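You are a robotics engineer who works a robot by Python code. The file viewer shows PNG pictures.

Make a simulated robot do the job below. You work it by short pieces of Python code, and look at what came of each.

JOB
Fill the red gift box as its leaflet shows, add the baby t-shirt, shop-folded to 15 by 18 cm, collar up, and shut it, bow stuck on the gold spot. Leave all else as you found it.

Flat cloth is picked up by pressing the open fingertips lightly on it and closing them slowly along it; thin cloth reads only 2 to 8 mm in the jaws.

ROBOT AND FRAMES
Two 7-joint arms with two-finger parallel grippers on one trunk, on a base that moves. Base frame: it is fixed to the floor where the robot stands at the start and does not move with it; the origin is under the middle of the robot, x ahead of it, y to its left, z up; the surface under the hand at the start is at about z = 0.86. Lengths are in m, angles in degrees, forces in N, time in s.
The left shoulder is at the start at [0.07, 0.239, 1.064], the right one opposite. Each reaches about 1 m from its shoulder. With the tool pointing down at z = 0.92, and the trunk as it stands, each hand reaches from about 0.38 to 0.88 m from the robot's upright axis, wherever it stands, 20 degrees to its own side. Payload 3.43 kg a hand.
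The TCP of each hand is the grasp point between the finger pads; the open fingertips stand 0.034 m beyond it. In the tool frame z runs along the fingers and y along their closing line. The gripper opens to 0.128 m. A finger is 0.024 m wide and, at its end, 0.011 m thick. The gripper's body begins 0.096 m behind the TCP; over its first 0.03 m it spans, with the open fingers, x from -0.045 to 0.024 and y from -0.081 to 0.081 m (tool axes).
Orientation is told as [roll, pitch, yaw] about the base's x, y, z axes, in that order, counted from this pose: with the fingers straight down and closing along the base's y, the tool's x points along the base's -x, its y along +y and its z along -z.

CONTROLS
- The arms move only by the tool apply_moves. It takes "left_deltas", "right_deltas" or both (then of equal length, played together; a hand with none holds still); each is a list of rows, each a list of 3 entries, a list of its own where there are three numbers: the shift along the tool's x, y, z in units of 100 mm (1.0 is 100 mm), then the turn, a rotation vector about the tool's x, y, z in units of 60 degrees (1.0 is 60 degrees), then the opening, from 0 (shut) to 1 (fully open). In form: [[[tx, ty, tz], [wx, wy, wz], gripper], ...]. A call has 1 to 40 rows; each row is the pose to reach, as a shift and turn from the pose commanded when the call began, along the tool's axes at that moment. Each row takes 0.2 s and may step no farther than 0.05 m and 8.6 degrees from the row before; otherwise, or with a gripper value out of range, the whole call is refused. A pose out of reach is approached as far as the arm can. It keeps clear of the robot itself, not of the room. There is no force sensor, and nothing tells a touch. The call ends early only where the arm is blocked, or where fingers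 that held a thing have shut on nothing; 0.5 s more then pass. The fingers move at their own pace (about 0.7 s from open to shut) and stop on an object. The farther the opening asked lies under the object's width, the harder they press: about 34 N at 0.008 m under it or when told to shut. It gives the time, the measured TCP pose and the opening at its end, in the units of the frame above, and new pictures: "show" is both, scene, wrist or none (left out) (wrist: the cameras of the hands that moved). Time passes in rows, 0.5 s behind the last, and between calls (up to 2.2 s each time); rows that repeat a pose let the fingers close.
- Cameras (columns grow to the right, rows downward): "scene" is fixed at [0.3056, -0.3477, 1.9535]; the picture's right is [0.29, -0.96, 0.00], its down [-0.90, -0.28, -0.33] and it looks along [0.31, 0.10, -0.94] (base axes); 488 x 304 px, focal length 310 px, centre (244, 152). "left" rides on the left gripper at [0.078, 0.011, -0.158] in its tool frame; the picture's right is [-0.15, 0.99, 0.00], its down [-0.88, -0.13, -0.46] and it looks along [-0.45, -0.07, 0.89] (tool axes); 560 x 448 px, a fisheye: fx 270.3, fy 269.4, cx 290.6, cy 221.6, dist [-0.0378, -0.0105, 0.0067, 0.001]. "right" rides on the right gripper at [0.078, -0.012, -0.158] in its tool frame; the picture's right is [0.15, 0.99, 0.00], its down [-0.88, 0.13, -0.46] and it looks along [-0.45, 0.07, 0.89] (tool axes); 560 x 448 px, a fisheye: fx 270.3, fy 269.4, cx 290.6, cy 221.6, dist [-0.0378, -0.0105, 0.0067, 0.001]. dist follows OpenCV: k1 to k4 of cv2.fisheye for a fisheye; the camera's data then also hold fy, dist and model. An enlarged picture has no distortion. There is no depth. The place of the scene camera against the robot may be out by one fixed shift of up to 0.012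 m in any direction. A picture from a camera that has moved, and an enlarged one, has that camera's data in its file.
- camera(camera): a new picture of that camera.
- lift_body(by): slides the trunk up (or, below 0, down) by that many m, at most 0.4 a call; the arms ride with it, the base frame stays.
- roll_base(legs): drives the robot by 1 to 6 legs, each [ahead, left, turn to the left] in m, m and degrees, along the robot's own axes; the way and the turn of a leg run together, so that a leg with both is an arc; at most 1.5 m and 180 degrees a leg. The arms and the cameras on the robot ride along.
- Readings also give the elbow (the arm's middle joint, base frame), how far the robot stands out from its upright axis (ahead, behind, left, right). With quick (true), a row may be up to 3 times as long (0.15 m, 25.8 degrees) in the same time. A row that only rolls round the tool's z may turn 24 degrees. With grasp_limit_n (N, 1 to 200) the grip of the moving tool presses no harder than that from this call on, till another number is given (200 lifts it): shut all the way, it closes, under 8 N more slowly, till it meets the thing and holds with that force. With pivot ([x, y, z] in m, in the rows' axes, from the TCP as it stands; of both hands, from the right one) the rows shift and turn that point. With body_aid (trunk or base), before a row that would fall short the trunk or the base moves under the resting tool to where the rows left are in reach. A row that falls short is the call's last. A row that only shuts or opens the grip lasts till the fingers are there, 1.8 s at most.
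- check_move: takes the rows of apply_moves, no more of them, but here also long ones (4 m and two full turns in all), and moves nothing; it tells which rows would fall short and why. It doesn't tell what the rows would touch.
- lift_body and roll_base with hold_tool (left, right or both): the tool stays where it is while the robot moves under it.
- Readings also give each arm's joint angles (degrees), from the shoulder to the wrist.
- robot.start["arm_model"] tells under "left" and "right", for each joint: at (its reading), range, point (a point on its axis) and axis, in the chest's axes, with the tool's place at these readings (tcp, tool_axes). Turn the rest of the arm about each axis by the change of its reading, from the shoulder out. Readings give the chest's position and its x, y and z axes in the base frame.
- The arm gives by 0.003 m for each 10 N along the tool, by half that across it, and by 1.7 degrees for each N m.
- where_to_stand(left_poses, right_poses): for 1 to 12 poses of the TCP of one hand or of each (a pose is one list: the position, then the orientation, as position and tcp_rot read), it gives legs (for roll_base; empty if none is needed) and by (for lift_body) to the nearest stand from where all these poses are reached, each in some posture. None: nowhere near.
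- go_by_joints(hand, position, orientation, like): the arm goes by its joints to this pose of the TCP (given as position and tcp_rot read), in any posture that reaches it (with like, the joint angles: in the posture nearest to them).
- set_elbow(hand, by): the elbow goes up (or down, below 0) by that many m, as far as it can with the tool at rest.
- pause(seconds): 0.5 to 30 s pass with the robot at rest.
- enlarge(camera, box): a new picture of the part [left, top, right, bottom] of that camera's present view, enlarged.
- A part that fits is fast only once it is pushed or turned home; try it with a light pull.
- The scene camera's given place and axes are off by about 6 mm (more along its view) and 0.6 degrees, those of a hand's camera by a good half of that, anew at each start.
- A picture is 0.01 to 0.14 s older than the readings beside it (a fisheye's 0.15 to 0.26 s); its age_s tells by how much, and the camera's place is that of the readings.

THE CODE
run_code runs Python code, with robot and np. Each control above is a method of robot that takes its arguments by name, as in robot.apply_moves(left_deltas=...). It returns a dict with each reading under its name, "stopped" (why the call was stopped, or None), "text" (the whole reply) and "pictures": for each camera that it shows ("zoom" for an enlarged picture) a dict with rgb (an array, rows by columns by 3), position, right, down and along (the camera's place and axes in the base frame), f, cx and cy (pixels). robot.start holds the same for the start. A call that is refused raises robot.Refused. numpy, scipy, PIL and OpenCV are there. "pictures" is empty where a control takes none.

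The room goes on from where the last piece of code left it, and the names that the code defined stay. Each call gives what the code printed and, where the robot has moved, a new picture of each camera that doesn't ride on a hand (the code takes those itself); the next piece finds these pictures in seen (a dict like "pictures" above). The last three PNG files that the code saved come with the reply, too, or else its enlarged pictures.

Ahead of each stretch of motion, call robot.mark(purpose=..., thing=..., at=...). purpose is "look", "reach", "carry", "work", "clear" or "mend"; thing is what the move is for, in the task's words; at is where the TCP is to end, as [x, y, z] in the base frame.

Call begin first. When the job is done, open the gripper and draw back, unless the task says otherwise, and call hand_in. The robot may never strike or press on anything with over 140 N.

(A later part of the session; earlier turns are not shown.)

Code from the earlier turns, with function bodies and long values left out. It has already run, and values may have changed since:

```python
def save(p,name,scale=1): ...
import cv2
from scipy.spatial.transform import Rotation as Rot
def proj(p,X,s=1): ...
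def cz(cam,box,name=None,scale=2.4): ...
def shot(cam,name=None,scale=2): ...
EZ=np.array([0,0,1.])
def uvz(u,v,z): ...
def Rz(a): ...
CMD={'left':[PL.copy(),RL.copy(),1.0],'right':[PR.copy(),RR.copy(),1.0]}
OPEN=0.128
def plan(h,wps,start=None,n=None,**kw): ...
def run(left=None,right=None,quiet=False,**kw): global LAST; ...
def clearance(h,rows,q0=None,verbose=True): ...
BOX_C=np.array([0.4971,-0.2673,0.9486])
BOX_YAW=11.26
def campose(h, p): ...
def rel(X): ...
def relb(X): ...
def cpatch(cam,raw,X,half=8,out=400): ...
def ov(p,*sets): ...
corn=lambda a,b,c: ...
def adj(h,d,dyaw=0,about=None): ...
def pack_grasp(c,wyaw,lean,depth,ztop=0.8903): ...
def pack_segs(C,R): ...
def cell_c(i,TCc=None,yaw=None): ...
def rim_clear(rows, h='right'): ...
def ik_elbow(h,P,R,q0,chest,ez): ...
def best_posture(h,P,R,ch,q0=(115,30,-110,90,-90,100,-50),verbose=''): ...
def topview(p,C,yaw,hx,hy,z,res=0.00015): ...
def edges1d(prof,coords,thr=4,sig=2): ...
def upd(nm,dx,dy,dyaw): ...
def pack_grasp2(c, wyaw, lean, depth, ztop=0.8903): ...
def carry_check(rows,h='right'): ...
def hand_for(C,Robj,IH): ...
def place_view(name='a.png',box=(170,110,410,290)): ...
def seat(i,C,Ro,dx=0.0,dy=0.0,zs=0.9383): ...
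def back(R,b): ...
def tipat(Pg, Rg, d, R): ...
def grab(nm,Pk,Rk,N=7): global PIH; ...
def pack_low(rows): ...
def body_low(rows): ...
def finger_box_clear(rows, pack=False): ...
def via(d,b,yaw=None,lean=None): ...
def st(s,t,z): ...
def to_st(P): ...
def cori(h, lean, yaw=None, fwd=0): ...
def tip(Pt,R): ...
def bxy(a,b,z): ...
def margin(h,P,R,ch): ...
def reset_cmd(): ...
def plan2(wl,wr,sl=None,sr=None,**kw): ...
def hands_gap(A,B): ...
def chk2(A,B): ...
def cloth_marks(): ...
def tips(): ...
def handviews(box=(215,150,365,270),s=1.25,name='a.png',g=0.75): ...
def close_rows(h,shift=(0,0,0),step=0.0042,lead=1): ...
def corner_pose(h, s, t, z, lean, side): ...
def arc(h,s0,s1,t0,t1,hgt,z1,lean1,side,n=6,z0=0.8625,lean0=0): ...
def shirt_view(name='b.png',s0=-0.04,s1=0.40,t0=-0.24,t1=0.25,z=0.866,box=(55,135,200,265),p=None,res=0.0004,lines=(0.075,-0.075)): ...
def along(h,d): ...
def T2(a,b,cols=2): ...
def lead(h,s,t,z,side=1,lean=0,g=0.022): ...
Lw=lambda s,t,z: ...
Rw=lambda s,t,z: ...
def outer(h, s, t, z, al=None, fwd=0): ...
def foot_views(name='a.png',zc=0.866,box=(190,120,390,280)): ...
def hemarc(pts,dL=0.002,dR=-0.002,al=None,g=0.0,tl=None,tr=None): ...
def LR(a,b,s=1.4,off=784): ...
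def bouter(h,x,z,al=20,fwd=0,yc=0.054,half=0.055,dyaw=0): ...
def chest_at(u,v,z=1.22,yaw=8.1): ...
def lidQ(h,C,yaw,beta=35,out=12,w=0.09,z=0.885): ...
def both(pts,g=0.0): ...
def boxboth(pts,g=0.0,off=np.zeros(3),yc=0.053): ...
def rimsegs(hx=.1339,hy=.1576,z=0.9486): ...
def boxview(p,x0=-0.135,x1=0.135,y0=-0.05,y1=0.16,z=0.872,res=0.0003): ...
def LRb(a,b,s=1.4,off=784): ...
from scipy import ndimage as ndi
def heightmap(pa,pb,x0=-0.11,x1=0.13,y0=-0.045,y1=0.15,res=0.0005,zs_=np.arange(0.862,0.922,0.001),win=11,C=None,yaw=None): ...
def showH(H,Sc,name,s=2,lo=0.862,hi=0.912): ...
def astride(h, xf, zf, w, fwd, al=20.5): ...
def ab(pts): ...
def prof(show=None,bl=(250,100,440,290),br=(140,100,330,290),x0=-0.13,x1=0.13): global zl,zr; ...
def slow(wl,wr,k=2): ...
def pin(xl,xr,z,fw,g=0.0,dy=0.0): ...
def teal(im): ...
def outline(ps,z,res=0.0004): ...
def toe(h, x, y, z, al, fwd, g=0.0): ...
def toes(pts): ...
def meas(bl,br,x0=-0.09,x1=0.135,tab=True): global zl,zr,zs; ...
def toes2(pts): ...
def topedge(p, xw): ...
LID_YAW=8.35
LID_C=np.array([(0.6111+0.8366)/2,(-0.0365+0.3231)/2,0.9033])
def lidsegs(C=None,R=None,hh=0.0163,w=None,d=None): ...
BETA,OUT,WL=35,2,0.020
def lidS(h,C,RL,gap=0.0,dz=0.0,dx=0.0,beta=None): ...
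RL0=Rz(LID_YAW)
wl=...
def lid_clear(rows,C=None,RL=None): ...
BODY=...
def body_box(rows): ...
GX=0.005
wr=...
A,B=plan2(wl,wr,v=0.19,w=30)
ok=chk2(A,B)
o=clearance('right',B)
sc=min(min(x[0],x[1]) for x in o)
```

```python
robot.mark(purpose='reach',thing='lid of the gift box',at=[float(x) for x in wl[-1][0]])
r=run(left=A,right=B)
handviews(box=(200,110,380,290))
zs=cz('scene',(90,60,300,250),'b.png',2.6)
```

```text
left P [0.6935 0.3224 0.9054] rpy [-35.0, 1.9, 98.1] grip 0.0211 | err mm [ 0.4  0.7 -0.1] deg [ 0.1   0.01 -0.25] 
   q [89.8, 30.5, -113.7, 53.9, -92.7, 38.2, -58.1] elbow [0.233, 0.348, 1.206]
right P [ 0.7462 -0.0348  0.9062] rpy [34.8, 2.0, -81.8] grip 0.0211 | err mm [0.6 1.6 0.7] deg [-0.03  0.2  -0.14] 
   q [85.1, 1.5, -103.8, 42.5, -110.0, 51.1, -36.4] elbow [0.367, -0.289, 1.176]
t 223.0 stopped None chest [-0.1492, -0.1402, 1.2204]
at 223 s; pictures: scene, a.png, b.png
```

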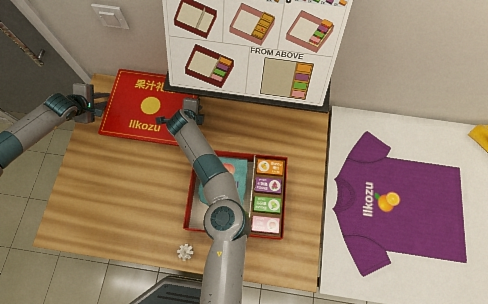

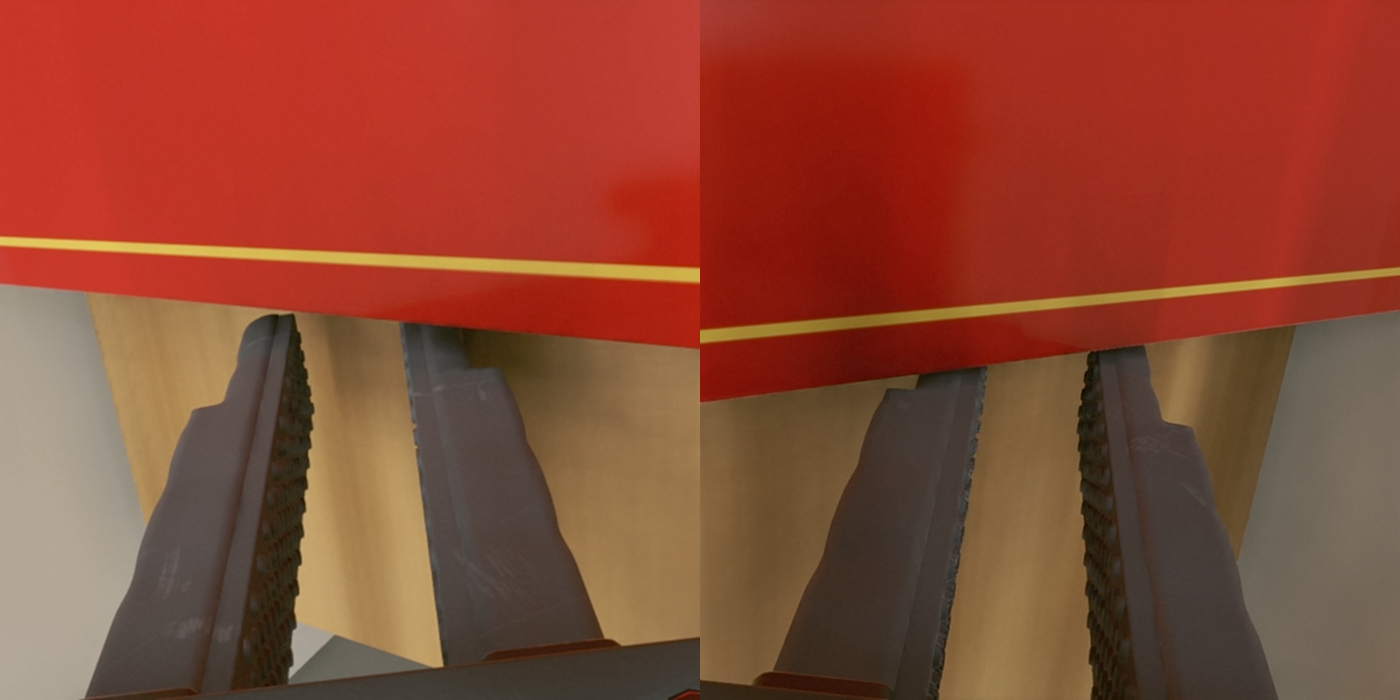

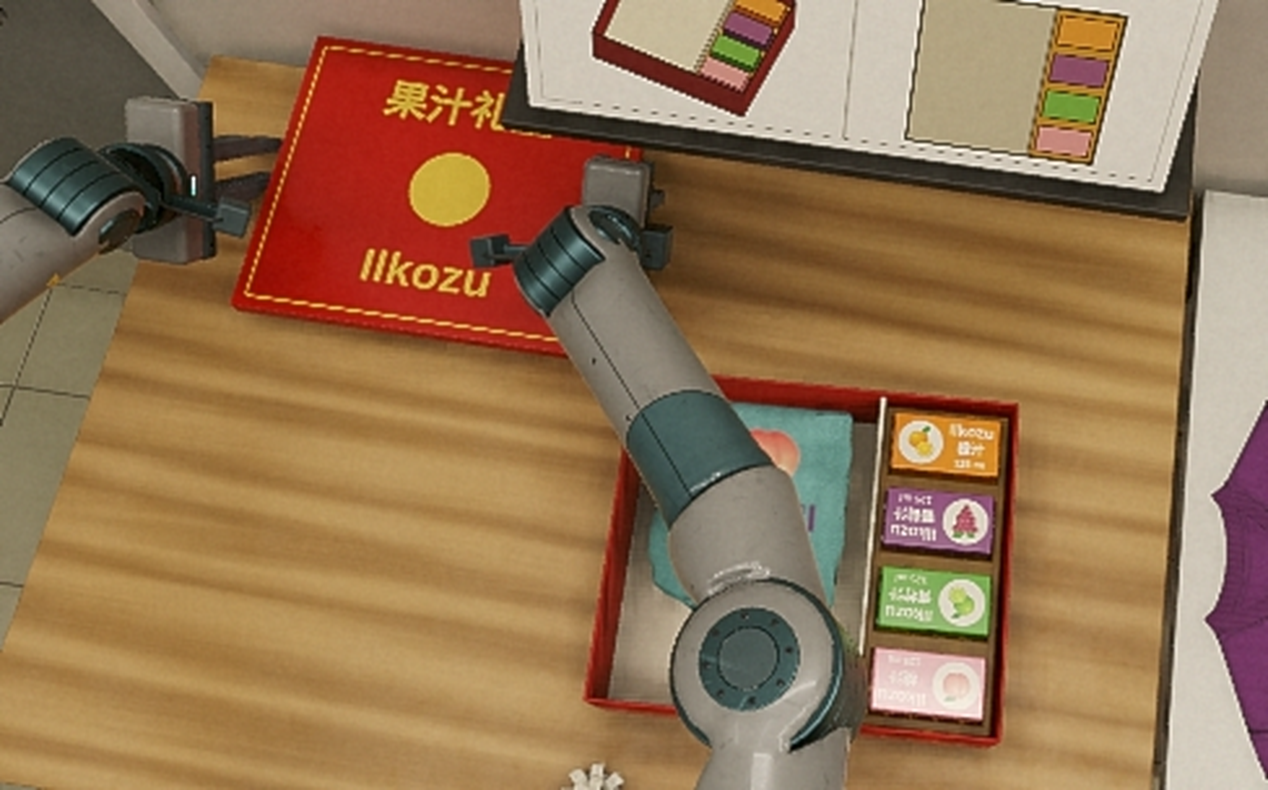

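```python
def redness(v): v=v.astype(float); return (v[...,0]-1.6*v[...,1])/(v[...,0]+v[...,1]+20)
def strip(p,C,RL,side,a0,a1,off,z=0.0,half=0.008,n=60,res=0.0001):
    # profile across one side ('far','near','left','right'), averaged between a0 and a1 along it
    ax={'far':(0,1),'near':(0,-1),'left':(1,1),'right':(1,-1)}[side]
    d=np.arange(off-half,off+half,res); a=np.linspace(a0,a1,n); Q=np.zeros((n,len(d),3)); Q[...,ax[0]]=ax[1]*d[None]; Q[...,1-ax[0]]=a[:,None]; Q[...,2]=z
    uv=proj(p,(Q.reshape(-1,3)@RL.T+C)).astype(np.float32).reshape(n,len(d),2)
    H_,W_=p['rgb'].shape[:2]
    if uv[...,0].min()<0 or uv[...,1].min()<0 or uv[...,0].max()>W_-1 or uv[...,1].max()>H_-1: return None,d
    return cv2.remap(np.asarray(p['rgb']).astype(np.float32),uv[...,0],uv[...,1],cv2.INTER_CUBIC).mean(0),d
def zoom_at(cam,X,half=24):
    p=shot(cam); u,v=proj(p,X)[0]; W_,H_=p['rgb'].shape[1],p['rgb'].shape[0]
    hw=half*W_/H_ if cam=='scene' else half
    u=np.clip(u,hw,W_-hw); v=np.clip(v,half,H_-half); return cz(cam,(u-hw,v-half,u+hw,v+half))
def side_edges(cam,C,RL,side,a,off,z=0.0,span=0.012,half=0.008,thr=0.6,zh=24):
    ax={'far':(0,1),'near':(0,-1),'left':(1,1),'right':(1,-1)}[side]; q=np.zeros(3); q[ax[0]]=ax[1]*off; q[1-ax[0]]=a; q[2]=z
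    p=zoom_at(cam,C+RL@q,zh); pr,d=strip(p,C,RL,side,a-span,a+span,off,z,half)
    return None if pr is None else edges1d(pr,d,thr=thr,sig=3)
RB=Rz(BOX_YAW)
for side,a,off in(('right',-0.11,.1576),('right',0.0,.1576),('right',0.11,.1576),('left',-0.11,.1576),('left',-0.03,.1576),('far',-0.13,.1339),('far',-0.07,.1339),('far',0.02,.1339),('near',-0.13,.1339),('near',-0.08,.1339),('near',0.13,.1339)):
    print(side,a,side_edges('scene',BOX_C,RB,side,a,off))
for h in('left','right'):
    for a in(-0.09,0.0,0.09):
        print(h,a,side_edges(h,LID_C,RL0,h,a,0.155,half=0.012,zh=40))
    P,R=campose(h,shot(h)); print([np.round((P+R@np.array([.012,y,.025])-LID_C)@RL0*1000,1) for y in(-.016,.016)])
save(shot('scene'),'b.png',2)
```

```text
right -0.11 [(150.0, 4.8), (154.9, 3.7), (156.4, 7.4), (157.7, 5.1), (158.7, 7.5)]
right 0.0 [(150.1, 5.5), (153.6, 3.8), (156.2, 7.5), (157.5, 5.1), (158.5, 5.5)]
right 0.11 [(150.2, 5.4), (152.3, 2.9), (154.4, 4.7), (156.1, 6.4), (157.3, 4.8), (158.3, 9.2), (159.4, 1.8)]
left -0.11 [(154.0, 1.6), (155.5, 6.6), (156.7, 6.4), (157.7, 8.0)]
left -0.03 [(155.6, 5.7), (156.8, 5.4), (157.8, 10.3)]
far -0.13 [(130.2, 1.8), (133.0, 7.2), (134.2, 7.3), (135.3, 8.7), (136.2, 1.7)]
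far -0.07 [(128.8, 1.5), (130.3, 1.6), (132.9, 7.0), (134.2, 6.2), (135.2, 5.8)]
far 0.02 [(132.8, 6.1), (134.0, 6.7), (135.1, 8.5)]
near -0.13 [(126.9, 0.8), (128.7, 6.4), (130.3, 8.6), (132.2, 6.8), (134.4, 1.1), (136.1, 2.3), (138.2, 2.5), (141.2, 0.7)]
near -0.08 [(126.9, 0.8), (128.7, 6.3), (130.2, 9.2), (132.2, 6.3), (136.2, 2.2), (138.3, 2.8)]
near 0.13 [(130.4, 5.6), (131.4, 6.6), (132.6, 6.3), (134.4, 1.3), (136.4, 2.1), (138.8, 2.1)]
left -0.09 [(148.7, 17.6), (150.7, 16.4), (160.5, 10.1)]
left 0.0 [(148.7, 17.8), (150.7, 16.7), (160.4, 8.4)]
left 0.09 [(148.5, 19.5), (150.5, 18.0), (160.3, 14.2)]
[array([ 23.8, 168.5,  -8.8]), array([ -2.4, 168. , -27.1])]
right -0.09 [(153.2, 14.1), (155.2, 13.8), (164.5, 8.4)]
right 0.0 [(153.6, 12.5), (155.5, 12.5), (164.9, 6.2)]
right 0.09 [(154.0, 11.5), (155.9, 11.3), (165.3, 6.8)]
[array([  -2.9, -167.5,  -26.1]), array([  23.4, -168.1,   -7.8])]
at 223 s; pictures: b.png
```

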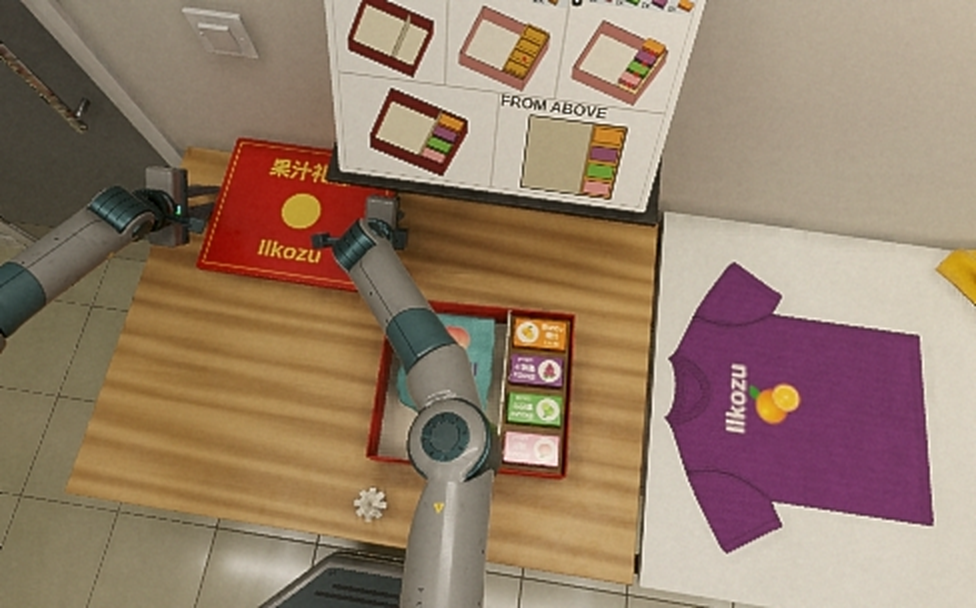

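```python
def chroma_edge(pr,d):
    c=(pr[:,0]-pr[:,1])/(pr.sum(1)+10); c=ndi.gaussian_filter1d(c,4); n=len(c)//6
    a,b=np.median(c[:n]),np.median(c[-n:]); f=(c-b)/(a-b); return round(float(d[0]+np.clip(f,0,1).sum()*(d[1]-d[0]))*1000,2)
def side_c(cam,C,RL,side,a,off,z=0.0,span=0.012,half=0.004,zh=24):
    ax={'far':(0,1),'near':(0,-1),'left':(1,1),'right':(1,-1)}[side]; q=np.zeros(3); q[ax[0]]=ax[1]*off; q[1-ax[0]]=a; q[2]=z
    p=zoom_at(cam,C+RL@q,zh); pr,d=strip(p,C,RL,side,a-span,a+span,off,z,half)
    return None if pr is None else chroma_edge(pr,d)
BOXREF={}
for side,a,off,z in(('right',-0.11,.1576,0),('right',-0.05,.1576,0),('right',0.05,.1576,0),('right',0.11,.1576,0),('left',-0.11,.1576,0),('left',-0.03,.1576,0),('far',-0.13,.1339,0),('far',-0.07,.1339,0),('far',0.02,.1339,0),('near',-0.13,.1339,-0.0886),('near',-0.08,.1339,-0.0886),('near',0.13,.1339,-0.0886)):
    BOXREF[side,a]=side_c('scene',BOX_C,RB,side,a,off,z); print(side,a,BOXREF[side,a])
LID_C=LID_C+RL0@np.array([0,-0.0022,0]); LID_C0=LID_C.copy()
SQ=-0.002
wl=[(*lidS('left',LID_C,RL0,gap=0.002,dx=GX),WL,0.02),(*lidS('left',LID_C,RL0,gap=SQ,dx=GX),WL,0.01)]; wr=[(*lidS('right',LID_C,RL0,gap=0.002,dx=GX),WL,0.02),(*lidS('right',LID_C,RL0,gap=SQ,dx=GX),WL,0.01)]
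A,B=plan2(wl,wr)
robot.mark(purpose='reach',thing='lid of the gift box',at=[float(x) for x in wl[-1][0]])
r=run(left=A,right=B)
def fingers_rel(C,RL):
    for h in('left','right'):
        P,R=campose(h,shot(h)); Pc,Rc,_=CMD[h]
        print(h,[np.round((P+R@np.array([.012,y,.018])-C)@RL*1000,1) for y in(-.016,.016)],'give',np.round((P-Pc)@RL*1000,1),'deg',np.round(np.degrees(Rot.from_matrix(R@Rc.T).as_rotvec())@RL,2))
fingers_rel(LID_C,RL0)
for h in('left','right'): print(h,[side_edges(h,LID_C,RL0,h,a,0.155,half=0.012,zh=40) for a in(-0.09,0.09)])
handviews(box=(200,110,380,290))
```

```text
right -0.11 157.82
right -0.05 158.13
right 0.05 157.7
right 0.11 157.44
left -0.11 157.11
left -0.03 157.46
far -0.13 134.3
far -0.07 134.13
far 0.02 134.57
near -0.13 132.46
near -0.08 132.35
near 0.13 132.5
left P [0.6946 0.3146 0.9051] rpy [-34.9, 1.8, 98.0] grip 0.0211 | err mm [-0.1  4.  -0.4] deg [ 0.18  0.13 -0.35] 
   q [89.9, 29.9, -114.0, 54.3, -93.5, 38.3, -56.7] elbow [0.235, 0.345, 1.207]
right P [ 0.7465 -0.0312  0.906 ] rpy [34.9, 1.8, -81.7] grip 0.0211 | err mm [ 1.9 -1.5  0.5] deg [-0.21  0.07 -0.05] 
   q [85.0, 0.8, -103.7, 41.4, -109.8, 51.1, -37.0] elbow [0.366, -0.284, 1.175]
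t 224.4 stopped None chest [-0.1493, -0.14, 1.2204]
left [array([ 19.6, 163.1,  -3.4]), array([ -6.6, 162.7, -21.8])] give [ 0.8  3.4 -0.5] deg [ 0.2   0.   -0.32]
right [array([  -6.1, -162. ,  -20.6]), array([  20.2, -162.6,   -2.3])] give [ 1.3 -2.7  0.7] deg [-0.22  0.21 -0.02]
left [[(150.1, 18.2), (152.1, 16.9), (161.6, 10.5)], [(150.0, 18.1), (152.0, 16.8), (161.6, 13.5)]]
right [[(149.4, 14.9), (151.4, 14.7), (160.7, 9.4)], [(149.6, 11.2), (151.6, 11.0), (160.8, 6.6)]]
at 224 s; pictures: scene, a.png
```

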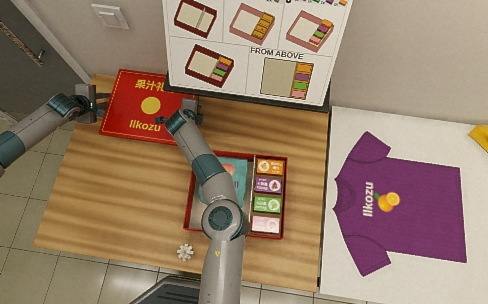

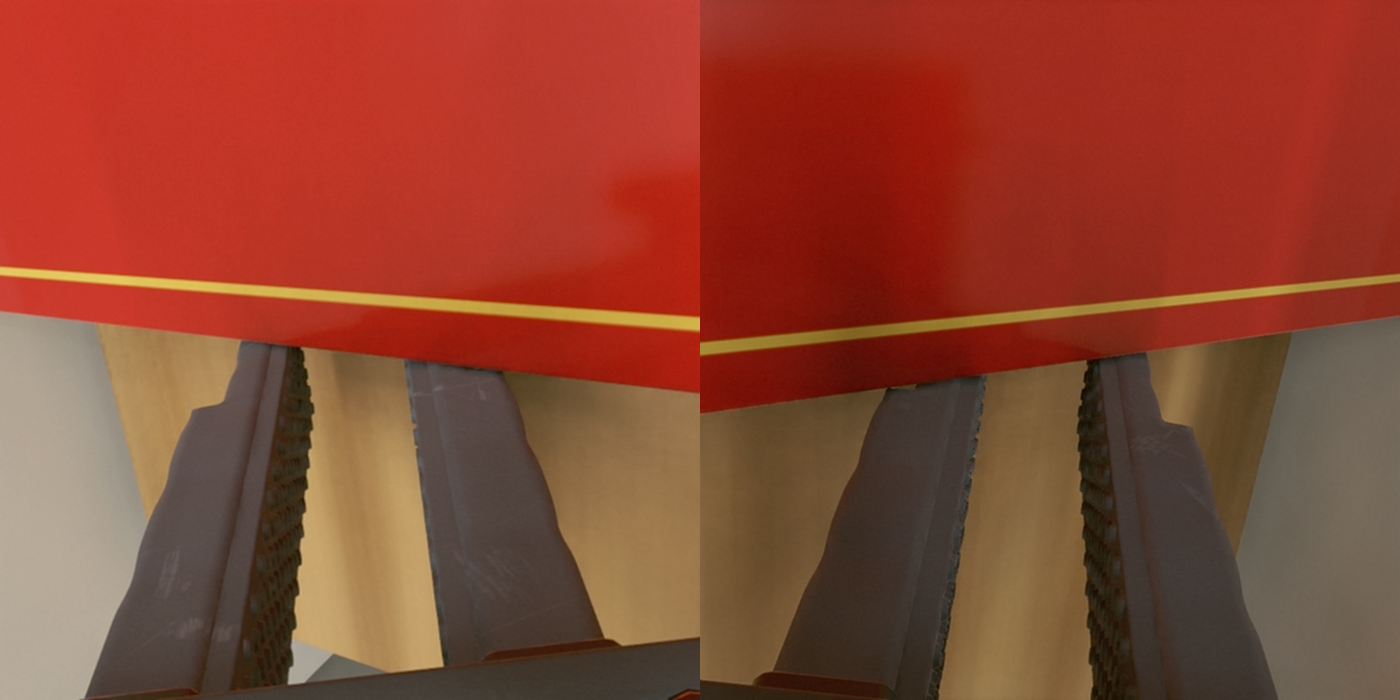

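```python
def lidw(pts):
    wl=[];wr=[]
    for C,yaw,*sp in pts:
        RL=yaw if isinstance(yaw,np.ndarray) else Rz(yaw)
        wl.append((*lidS('left',C,RL,gap=SQ,dx=GX),WL,*sp)); wr.append((*lidS('right',C,RL,gap=SQ,dx=GX),WL,*sp))
    return wl,wr
C1=LID_C0+uvz(-0.006,0,0.024)
wl,wr=lidw([(LID_C0+EZ*0.012,LID_YAW,0.04),(C1,LID_YAW,0.05)])
A,B=plan2(wl,wr); o=clearance('right',B); print(body_box(B))
robot.mark(purpose='carry',thing='lid of the gift box',at=[float(x) for x in wl[-1][0]])
r=run(left=A,right=B)
fingers_rel(C1,RL0)
for h in('left','right'): print(h,[side_edges(h,C1,RL0,h,a,0.155,half=0.012,zh=40) for a in(-0.09,0.09)])
handviews(box=(100,40,480,330))
zs=cz('scene',(90,60,300,250),'b.png',2.6)
```

```text
shelf clearance hand 0.035 arm 0.044; worst ik err 0.000 q end [  87.    3. -104.   46. -110.   53.  -35.]
[0.015, 0.021, 0.028, 0.028]
left P [0.6889 0.3138 0.9283] rpy [-34.9, 1.8, 98.0] grip 0.0214 | err mm [ 0.2  4.1 -1.2] deg [ 0.18  0.13 -0.35] 
   q [92.4, 31.5, -114.2, 57.9, -94.5, 40.1, -54.8] elbow [0.229, 0.355, 1.224]
right P [ 0.7398 -0.0317  0.9288] rpy [34.8, 1.8, -81.6] grip 0.0211 | err mm [ 1.1 -1.1 -0.7] deg [-0.23  0.17  0.06] 
   q [87.3, 2.7, -103.7, 46.5, -110.2, 53.3, -34.4] elbow [0.37, -0.298, 1.193]
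t 225.8 stopped None chest [-0.1489, -0.1399, 1.2204]
left [array([ 19.9, 163.1,  -4.2]), array([ -6.3, 162.7, -22.5])] give [ 1.1  3.5 -1.2] deg [ 0.2   0.04 -0.35]
right [array([  -6.8, -161.6,  -21.8]), array([  19.5, -162.1,   -3.6])] give [ 0.7 -2.3 -0.5] deg [-0.22  0.24  0.05]
left [[(150.4, 17.7), (152.3, 16.5), (161.9, 10.5)], [(149.9, 19.2), (151.9, 18.1), (161.4, 14.8)]]
right [[(148.7, 14.4), (150.6, 14.3), (159.8, 11.2)], [(149.4, 11.5), (151.3, 11.3), (160.4, 6.6)]]
at 226 s; pictures: scene, a.png, b.png
```

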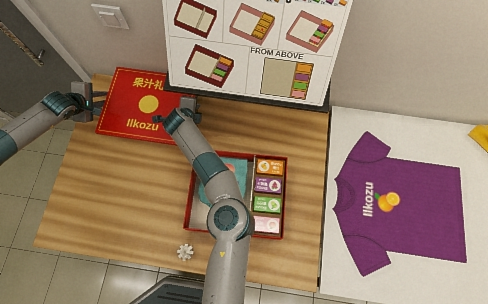

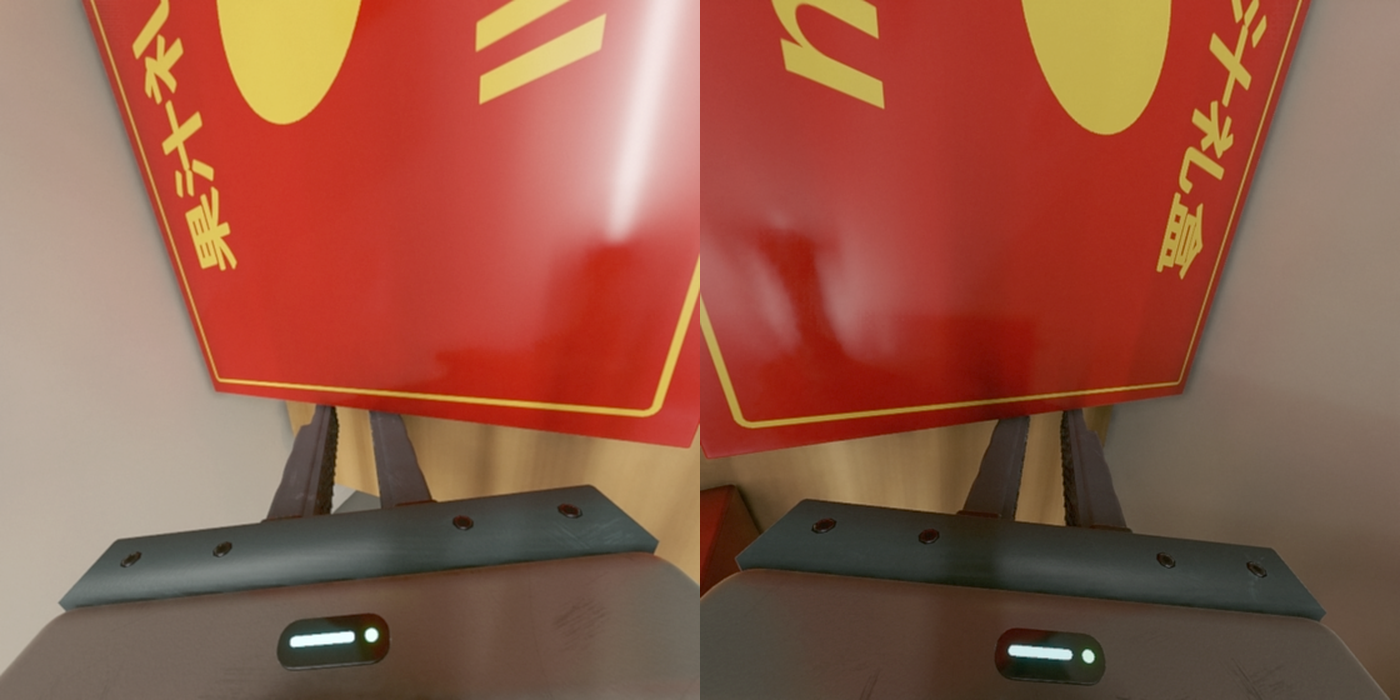

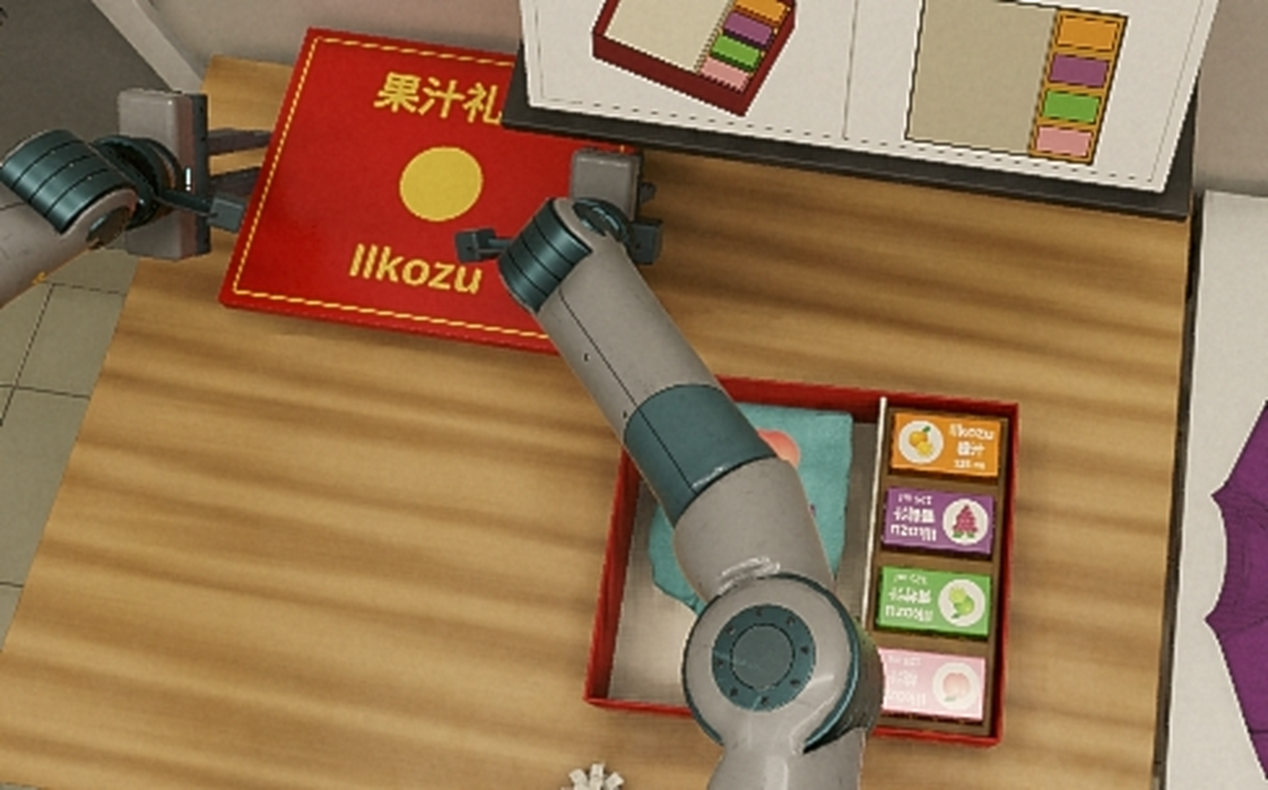

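```python
C2=np.array([BOX_C[0],BOX_C[1],0.998])
wl,wr=lidw([(uvz(0.675,0.034,0.950),LID_YAW),(uvz(0.59,0.01,0.992),8.7),(uvz(0.51,-0.10,1.008),9.6),(uvz(0.463,-0.25,1.006),10.7),(C2,BOX_YAW,0.07)])
A,B=plan2(wl,wr,v=0.10)
ok=chk2(A,B); o=clearance('right',B); sc=min(min(x[0],x[1]) for x in o); o2=clearance('left',A)
print(min(body_box(B)),min(body_box(A)),finger_box_clear(B),min(finger_box_clear(A)))
d=[np.linalg.norm(a[0]-b[0]) for a,b in zip(A,B)]; print('spread mm',np.ptp(d)*1000,len(A))
```

```text
rows 31 gap 0.143 box 0.012 0.009
every row is in reach
shelf clearance hand 0.040 arm 0.050; worst ik err 0.000 q end [ 104.   69. -112.  118. -117.   55.  -34.]
shelf clearance hand 0.196 arm 0.285; worst ik err 0.000 q end [ 103.    8. -109.  110. -119.   79.   22.]
0.022 0.085 [0.025, 0.026, 0.032, 0.04, 0.041, 0.032, 0.027, 0.017, 0.009, 0.01, 0.014, 0.022, 0.036, 0.047, 0.053, 0.058, 0.063, 0.064, 0.048, 0.034, 0.027, 0.027, 0.028, 0.036, 0.047, 0.034, 0.023, 0.015, 0.014, 0.013, 0.012] 0.012
spread mm 0.42960550881371296 31
at 226 s; pictures: scene
```

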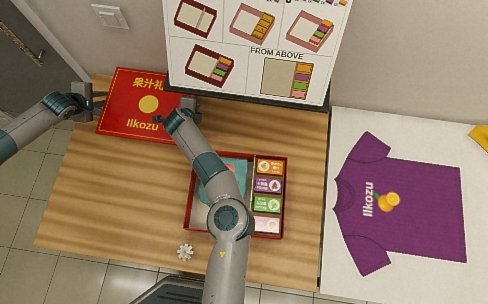

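```python
def lidrows(C0,R0,pts,v=0.10,**kw):
    rows=plan('left',[(C,(y if isinstance(y,np.ndarray) else Rz(y)),0.0,*sp) for C,y,*sp in pts],start=[C0,R0,0.0],v=v,**kw)
    return [[(*lidS(h,C,RL,gap=SQ,dx=GX),WL/OPEN) for C,RL,_ in rows] for h in('left','right')]
A,B=lidrows(C1,RL0,[(uvz(0.675,0.035,0.955),LID_YAW),(uvz(0.595,0.018,1.002),8.6),(uvz(0.51,-0.09,1.012),9.6),(uvz(0.463,-0.25,1.008),10.7),(C2,BOX_YAW,0.07)])
ok=chk2(A,B); o=clearance('right',B); sc=min(min(x[0],x[1]) for x in o)
print(min(body_box(B)),min(finger_box_clear(B)))
if ok and sc>0.028:
    robot.mark(purpose='carry',thing='lid onto the gift box',at=[float(x) for x in A[-1][0]])
    r=run(left=A,right=B)
    fingers_rel(C2,RB)
    for h in('left','right'): print(h,[side_edges(h,C2,RB,h,a,0.155,half=0.012,zh=40) for a in(-0.09,0.09)])
    handviews(box=(100,40,480,330))
    zs=cz('scene',(150,120,330,270),'b.png',2.6)
```

```text
rows 31 gap 0.143 box 0.012 0.012
every row is in reach
shelf clearance hand 0.035 arm 0.049; worst ik err 0.000 q end [ 104.   69. -112.  118. -117.   55.  -34.]
0.023 0.012
left P [ 0.4584 -0.0981  1.0006] rpy [-34.7, 1.5, 101.0] grip 0.0214 | err mm [-0.6  1.4  0.4] deg [ 0.43  0.39 -0.27] 
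   q [105.0, 8.5, -110.8, 110.8, -117.6, 76.7, 22.6] elbow [0.288, 0.196, 1.32]
right P [ 0.526  -0.4398  0.9999] rpy [35.0, 1.8, -78.5] grip 0.0211 | err mm [-0.2 -2.9 -0.3] deg [-0.2  -0.04  0.24] 
   q [105.3, 69.0, -113.0, 118.5, -117.6, 55.7, -33.3] elbow [0.179, -0.729, 1.256]
t 232.5 stopped None chest [-0.1506, -0.1439, 1.2198]
left [array([ 18.9, 160.7,  -2.8]), array([ -7.4, 160.3, -21.1])] give [0.1 0.9 0.3] deg [ 0.44  0.21 -0.28]
right [array([  -8.5, -163.1,  -21.3]), array([  17.8, -163.6,   -3. ])] give [-1.  -3.9 -0.1] deg [-0.14  0.04  0.21]
left [[(149.1, 17.7), (151.1, 16.7), (160.8, 11.6)], [(146.4, 20.2), (148.4, 18.6), (157.7, 8.8)]]
right [[(151.4, 15.5), (153.4, 15.4), (162.7, 13.8)], [(149.0, 18.6), (150.9, 18.0), (159.7, 8.8)]]
at 232 s; pictures: scene, a.png, b.png
```

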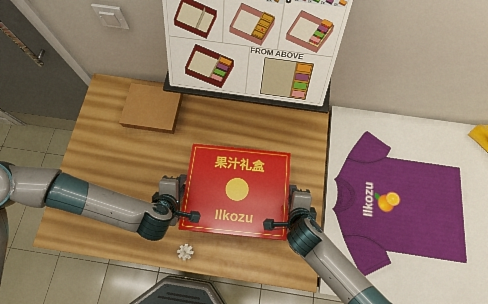

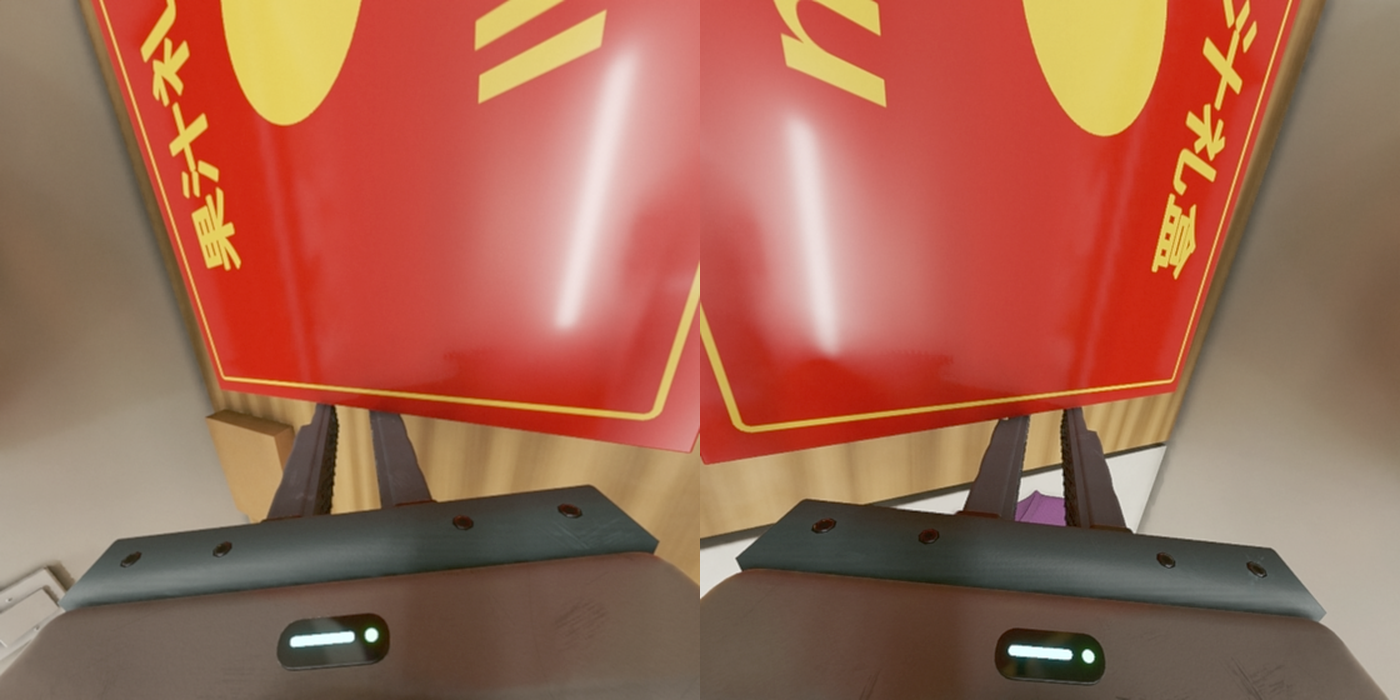

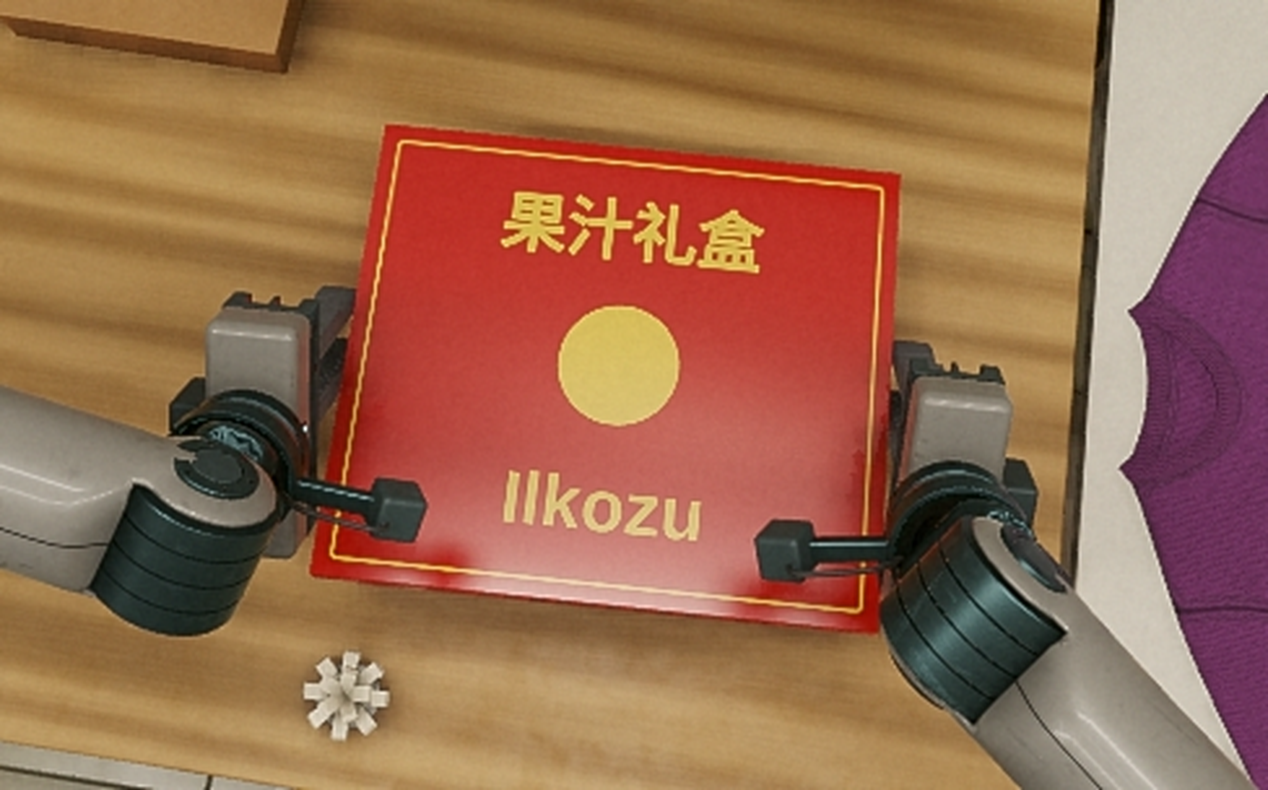

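```python
from scipy.optimize import least_squares
AXS={'far':(0,1),'near':(0,-1),'left':(1,1),'right':(1,-1)}
def gold_obs(cam,C,RL,side,a,off,span=0.010,half=0.007,zh=24):
    ax=AXS[side]; q=np.zeros(3); q[ax[0]]=ax[1]*off; q[1-ax[0]]=a
    p=zoom_at(cam,C+RL@q,zh); pr,d=strip(p,C,RL,side,a-span,a+span,off,0,half)
    if pr is None: return None
    g=ndi.gaussian_filter1d(pr[:,1]-pr[:,2]*0.7,3); i=g.argmax(); lo,hi=max(0,i-25),min(len(g),i+26)
    base=np.median(g); w=np.clip(g[lo:hi]-(base+0.4*(g[i]-base)),0,None)
    if g[i]-base<25: return None
    q[ax[0]]=ax[1]*(w@d[lo:hi])/w.sum(); X=C+RL@q; o=np.array(p['position']); return side,o,(X-o)/np.linalg.norm(X-o),cam
def lid_obs(C,RL,cam='scene',spec=None):
    spec=spec or [('far',a,0.128) for a in(-0.13,-0.065,0,0.065,0.13)]+[('near',a,0.128) for a in(-0.13,-0.08,0.0,0.08,0.135)]+[(s,a,0.152) for s in('left','right') for a in(-0.115,-0.04,0.0,0.05,0.11)]
    return [o for o in(gold_obs(cam,C,RL,*s) for s in spec) if o]
def fit_lid(obs,z=None,dims=None,C0=None,verbose=True):
    def unpack(x):
        C=BOX_C*[1,1,0]+RB@np.array([x[0],x[1],0])+EZ*(z if z is not None else x[7]); RL=RB@Rot.from_rotvec(x[2:5]).as_matrix(); return C,RL,(x[5:7] if dims is None else dims)
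    def res(x):
        C,RL,dm=unpack(x); out=[]
        for side,o,d,cam in obs:
            oo=(o-C)@RL; dd=d@RL; q=oo-dd*oo[2]/dd[2]; ax=AXS[side]; out.append((ax[1]*q[ax[0]]-dm[ax[0]])*1000)
        return np.array(out+[(x[7]-0.97)*0.01,(x[5]-0.128)*0.01,(x[6]-0.152)*0.01])
    s=least_squares(res,[0,0,0,0,0,0.128,0.152,0.97],loss='soft_l1',f_scale=0.3,x_scale=0.001); C,RL,dm=unpack(s.x)
    if verbose: print('lid centre',relb(C),'roll,pitch,yaw',np.round(np.degrees(s.x[2:5]),2),'gold half',np.round(np.array(dm)*1000,2),'res',np.round(s.fun[:-3],1))
    return C,RL,dm
obs=lid_obs(C2,RB); print(len(obs))
Cm,Rm,DM=fit_lid(obs,z=0.9975)
for side,a,off in[('far',a,0.138) for a in(-0.12,0,0.12)]+[(s,a,0.162) for s in('left','right') for a in(0.07,0.11)]:
    print(side,a,side_c('scene',Cm,Rm,side,a,off))
for a in(-0.12,0,0.12): print('near',a,side_c('scene',Cm,Rm,'near',a,0.138,z=-0.0163,half=0.0035))
```

```text
20
lid centre [ -1.8  -1.1 997.5] roll,pitch,yaw [ 0.32  1.96 -0.05] gold half [127.1  150.04] res [ 0. -0. -0.  0. -0.  0.  0. -0. -0.  0. -0.  0. -0.  0.  0. -0.  0. -0. -0.  0.]
far -0.12 137.73
far 0 137.78
far 0.12 137.74
left 0.07 160.86
left 0.11 160.8
right 0.07 160.68
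right 0.11 160.51
near -0.12 138.7
near 0 135.16
near 0.12 138.94
at 232 s; pictures: 788_zoom.png, 790_zoom.png, 792_zoom.png
```

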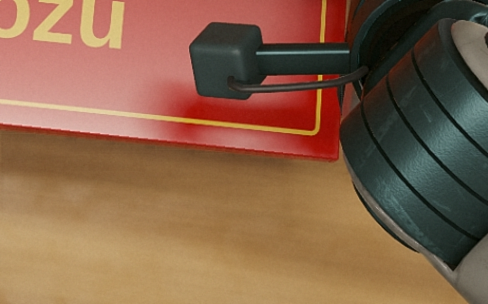

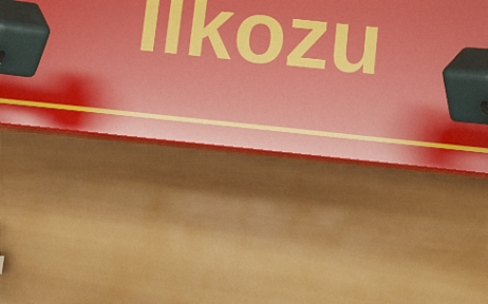

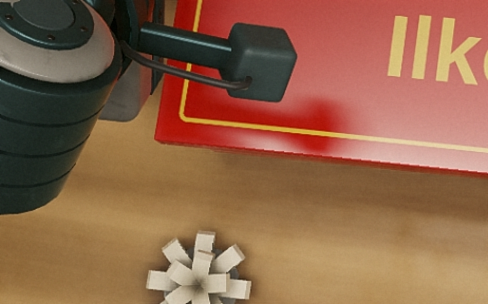

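```python
LC=C2.copy(); LR_=RB.copy()   # commanded lid pose
def lidmove(d,rot=(0,0,0),v=0.03,via=None):
    C=LC+RB@np.array(d)/1000; R=RB@Rot.from_rotvec(np.radians(rot)).as_matrix()@RB.T@LR_
    pts=([(LC+RB@np.array(via)/1000,R)] if via is not None else [])+[(C,R)]
    A,B=lidrows(LC,LR_,pts,v=v); return A,B,C,R
A,B,Cn,Rn=lidmove((2.2,0.8,-24.5),(-0.3,-0.6,0.1),via=(2.2,0.8,-10))
print(finger_box_clear(A),finger_box_clear(B))
robot.mark(purpose='carry',thing='lid onto the gift box',at=[float(x) for x in A[-1][0]])
r=run(left=A,right=B); LC,LR_=Cn,Rn
fingers_rel(LC,RB)
obs=lid_obs(LC,RB); Cm,Rm,_=fit_lid(obs,dims=DM); fit_lid(obs,z=LC[2]-0.0005)
zs=cz('scene',(150,120,330,270),'b.png',2.6)
```

```text
[0.009, 0.004, 0.002, 0.002, 0.002, 0.002] [0.01, 0.006, 0.001, 0.0, 0.0, 0.0]
left P [ 0.4603 -0.0966  0.9744] rpy [-35.4, 2.1, 101.0] grip 0.0214 | err mm [-0.4  1.8 -0.4] deg [ 0.16  0.24 -0.35] 
   q [102.3, 8.4, -112.3, 110.8, -121.6, 76.1, 24.5] elbow [0.292, 0.197, 1.3]
right P [ 0.5285 -0.4389  0.9767] rpy [35.6, 1.6, -78.4] grip 0.0211 | err mm [ 0.  -3.3  0.1] deg [-0.1  -0.02  0.22] 
   q [102.1, 68.6, -113.3, 118.1, -121.7, 53.6, -31.2] elbow [0.184, -0.728, 1.246]
t 234.1 stopped None chest [-0.1505, -0.1439, 1.2198]
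left [array([ 18.8, 160.9,  -4.2]), array([ -7.3, 160.4, -22.7])] give [ 0.3  1.3 -0.5] deg [ 0.14  0.18 -0.36]
right [array([  -7.8, -163.6,  -20. ]), array([  18.3, -164. ,   -1.4])] give [-0.8 -4.3  0.5] deg [-0.07  0.01  0.22]
lid centre [  0.5  -0.4 974.5] roll,pitch,yaw [-0.02  2.21  0.03] gold half [127.1  150.04] res [-0.  -0.  -0.  -0.  -0.  -0.  -0.  -0.  -0.  -0.  -0.1 -0.1  0.1  0.1  0.1 -0.1 -0.   0.   0.1  0.1]
lid centre [  0.7  -0.3 973. ] roll,pitch,yaw [-0.08  1.84  0.02] gold half [127.07 150.31] res [-0.   0.  -0.  -0.   0.  -0.   0.   0.  -0.   0.  -0.  -0.   0.1 -0.  -0.  -0.   0.   0.   0.  -0. ]
at 234 s; pictures: scene, b.png
```

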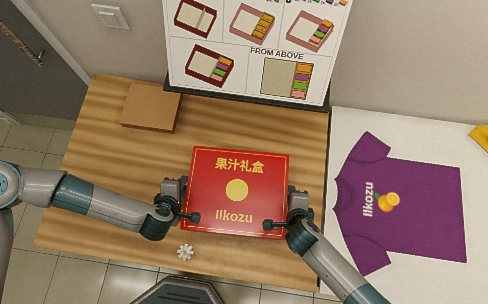

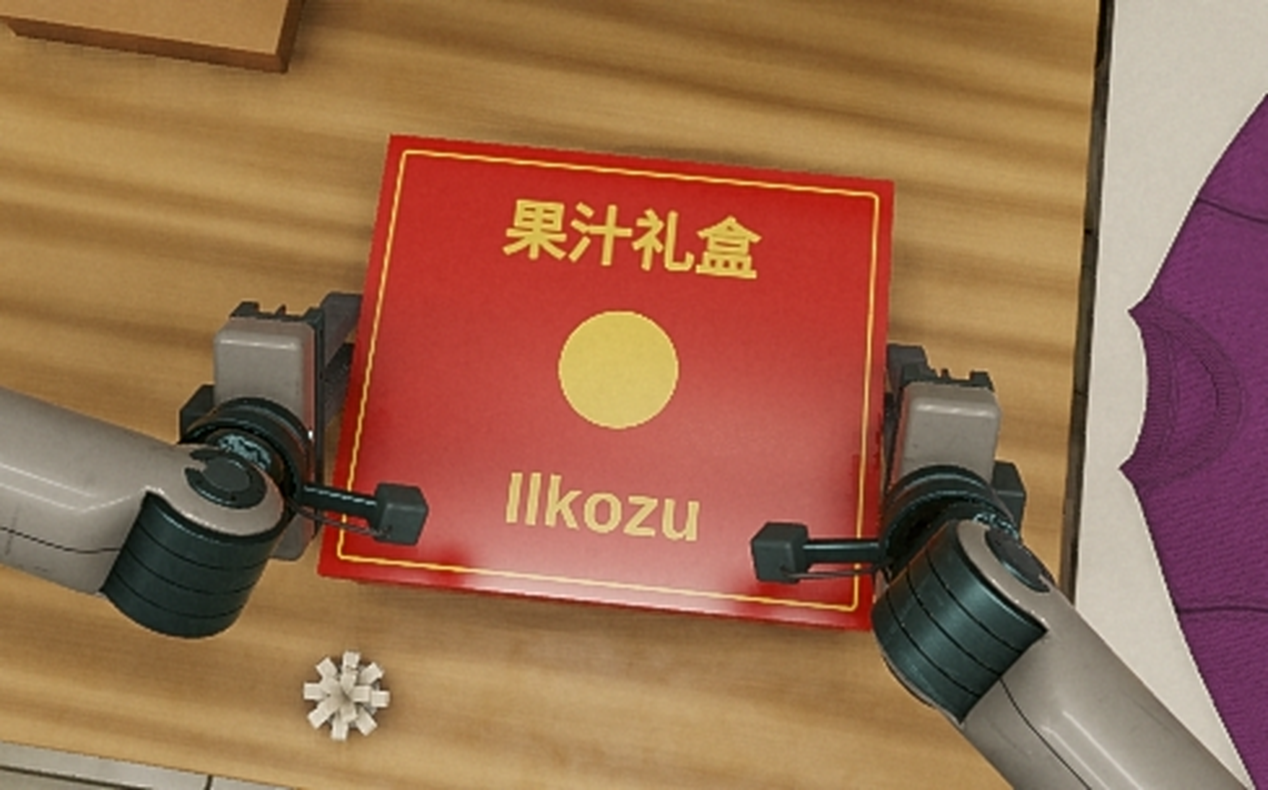

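```python
A,B,Cn,Rn=lidmove((0.2,0.1,-12.5),(0,-0.7,0),v=0.02)
robot.mark(purpose='carry',thing='lid onto the gift box',at=[float(x) for x in A[-1][0]])
r=run(left=A,right=B); LC,LR_=Cn,Rn
fingers_rel(LC,RB)
obs=lid_obs(LC,RB); Cm,Rm,_=fit_lid(obs,dims=DM); fit_lid(obs,z=LC[2]-0.0005)
for h in('left','right'): print(h,[side_edges(h,LC,RB,h,a,0.155,half=0.012,zh=40) for a in(-0.09,0.09)])
zs=cz('scene',(150,120,330,270),'b.png',2.6)
```

```text
left P [ 0.4606 -0.0968  0.9627] rpy [-36.4, 1.9, 101.1] grip 0.0214 | err mm [-0.3  1.4  0.5] deg [ 0.41 -0.02 -0.21] 
   q [101.2, 7.8, -113.3, 110.8, -123.9, 76.7, 26.0] elbow [0.294, 0.193, 1.291]
right P [ 0.5288 -0.4387  0.9646] rpy [36.1, 1.5, -78.3] grip 0.0211 | err mm [ 0.2 -3.3  0.6] deg [-0.23  0.16  0.31] 
   q [100.4, 68.5, -113.4, 118.0, -124.2, 52.5, -29.9] elbow [0.185, -0.727, 1.241]
t 235.4 stopped None chest [-0.1504, -0.144, 1.2198]
left [array([ 19. , 160.6,  -2.9]), array([ -6.8, 160. , -21.9])] give [0.3 0.9 0.4] deg [ 0.36 -0.14 -0.19]
right [array([  -7.6, -163.5,  -19.7]), array([  18.3, -163.9,   -0.9])] give [-0.8 -4.2  0.9] deg [-0.17  0.21  0.28]
lid centre [  0.9  -0.5 961.4] roll,pitch,yaw [-0.06  1.51  0.07] gold half [127.1  150.04] res [ 0.  -0.  -0.   0.  -0.   0.  -0.  -0.  -0.  -0.  -0.   0.   0.   0.1 -0.  -0.   0.   0.   0. ]
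lid centre [  1.1  -0.5 960.5] roll,pitch,yaw [-0.08  1.38  0.06] gold half [127.14 150.19] res [ 0. -0. -0.  0. -0.  0.  0. -0.  0.  0. -0.  0.  0.  0.  0. -0.  0.  0. -0.]
left [[(147.9, 18.6), (149.9, 17.5), (159.5, 11.0)], [(146.6, 18.9), (148.5, 17.7), (157.8, 8.9)]]
right [[(152.0, 15.0), (153.9, 14.8), (163.3, 12.8)], [(150.4, 18.6), (152.3, 18.3), (161.3, 10.4)]]
at 235 s; pictures: scene, b.png
```

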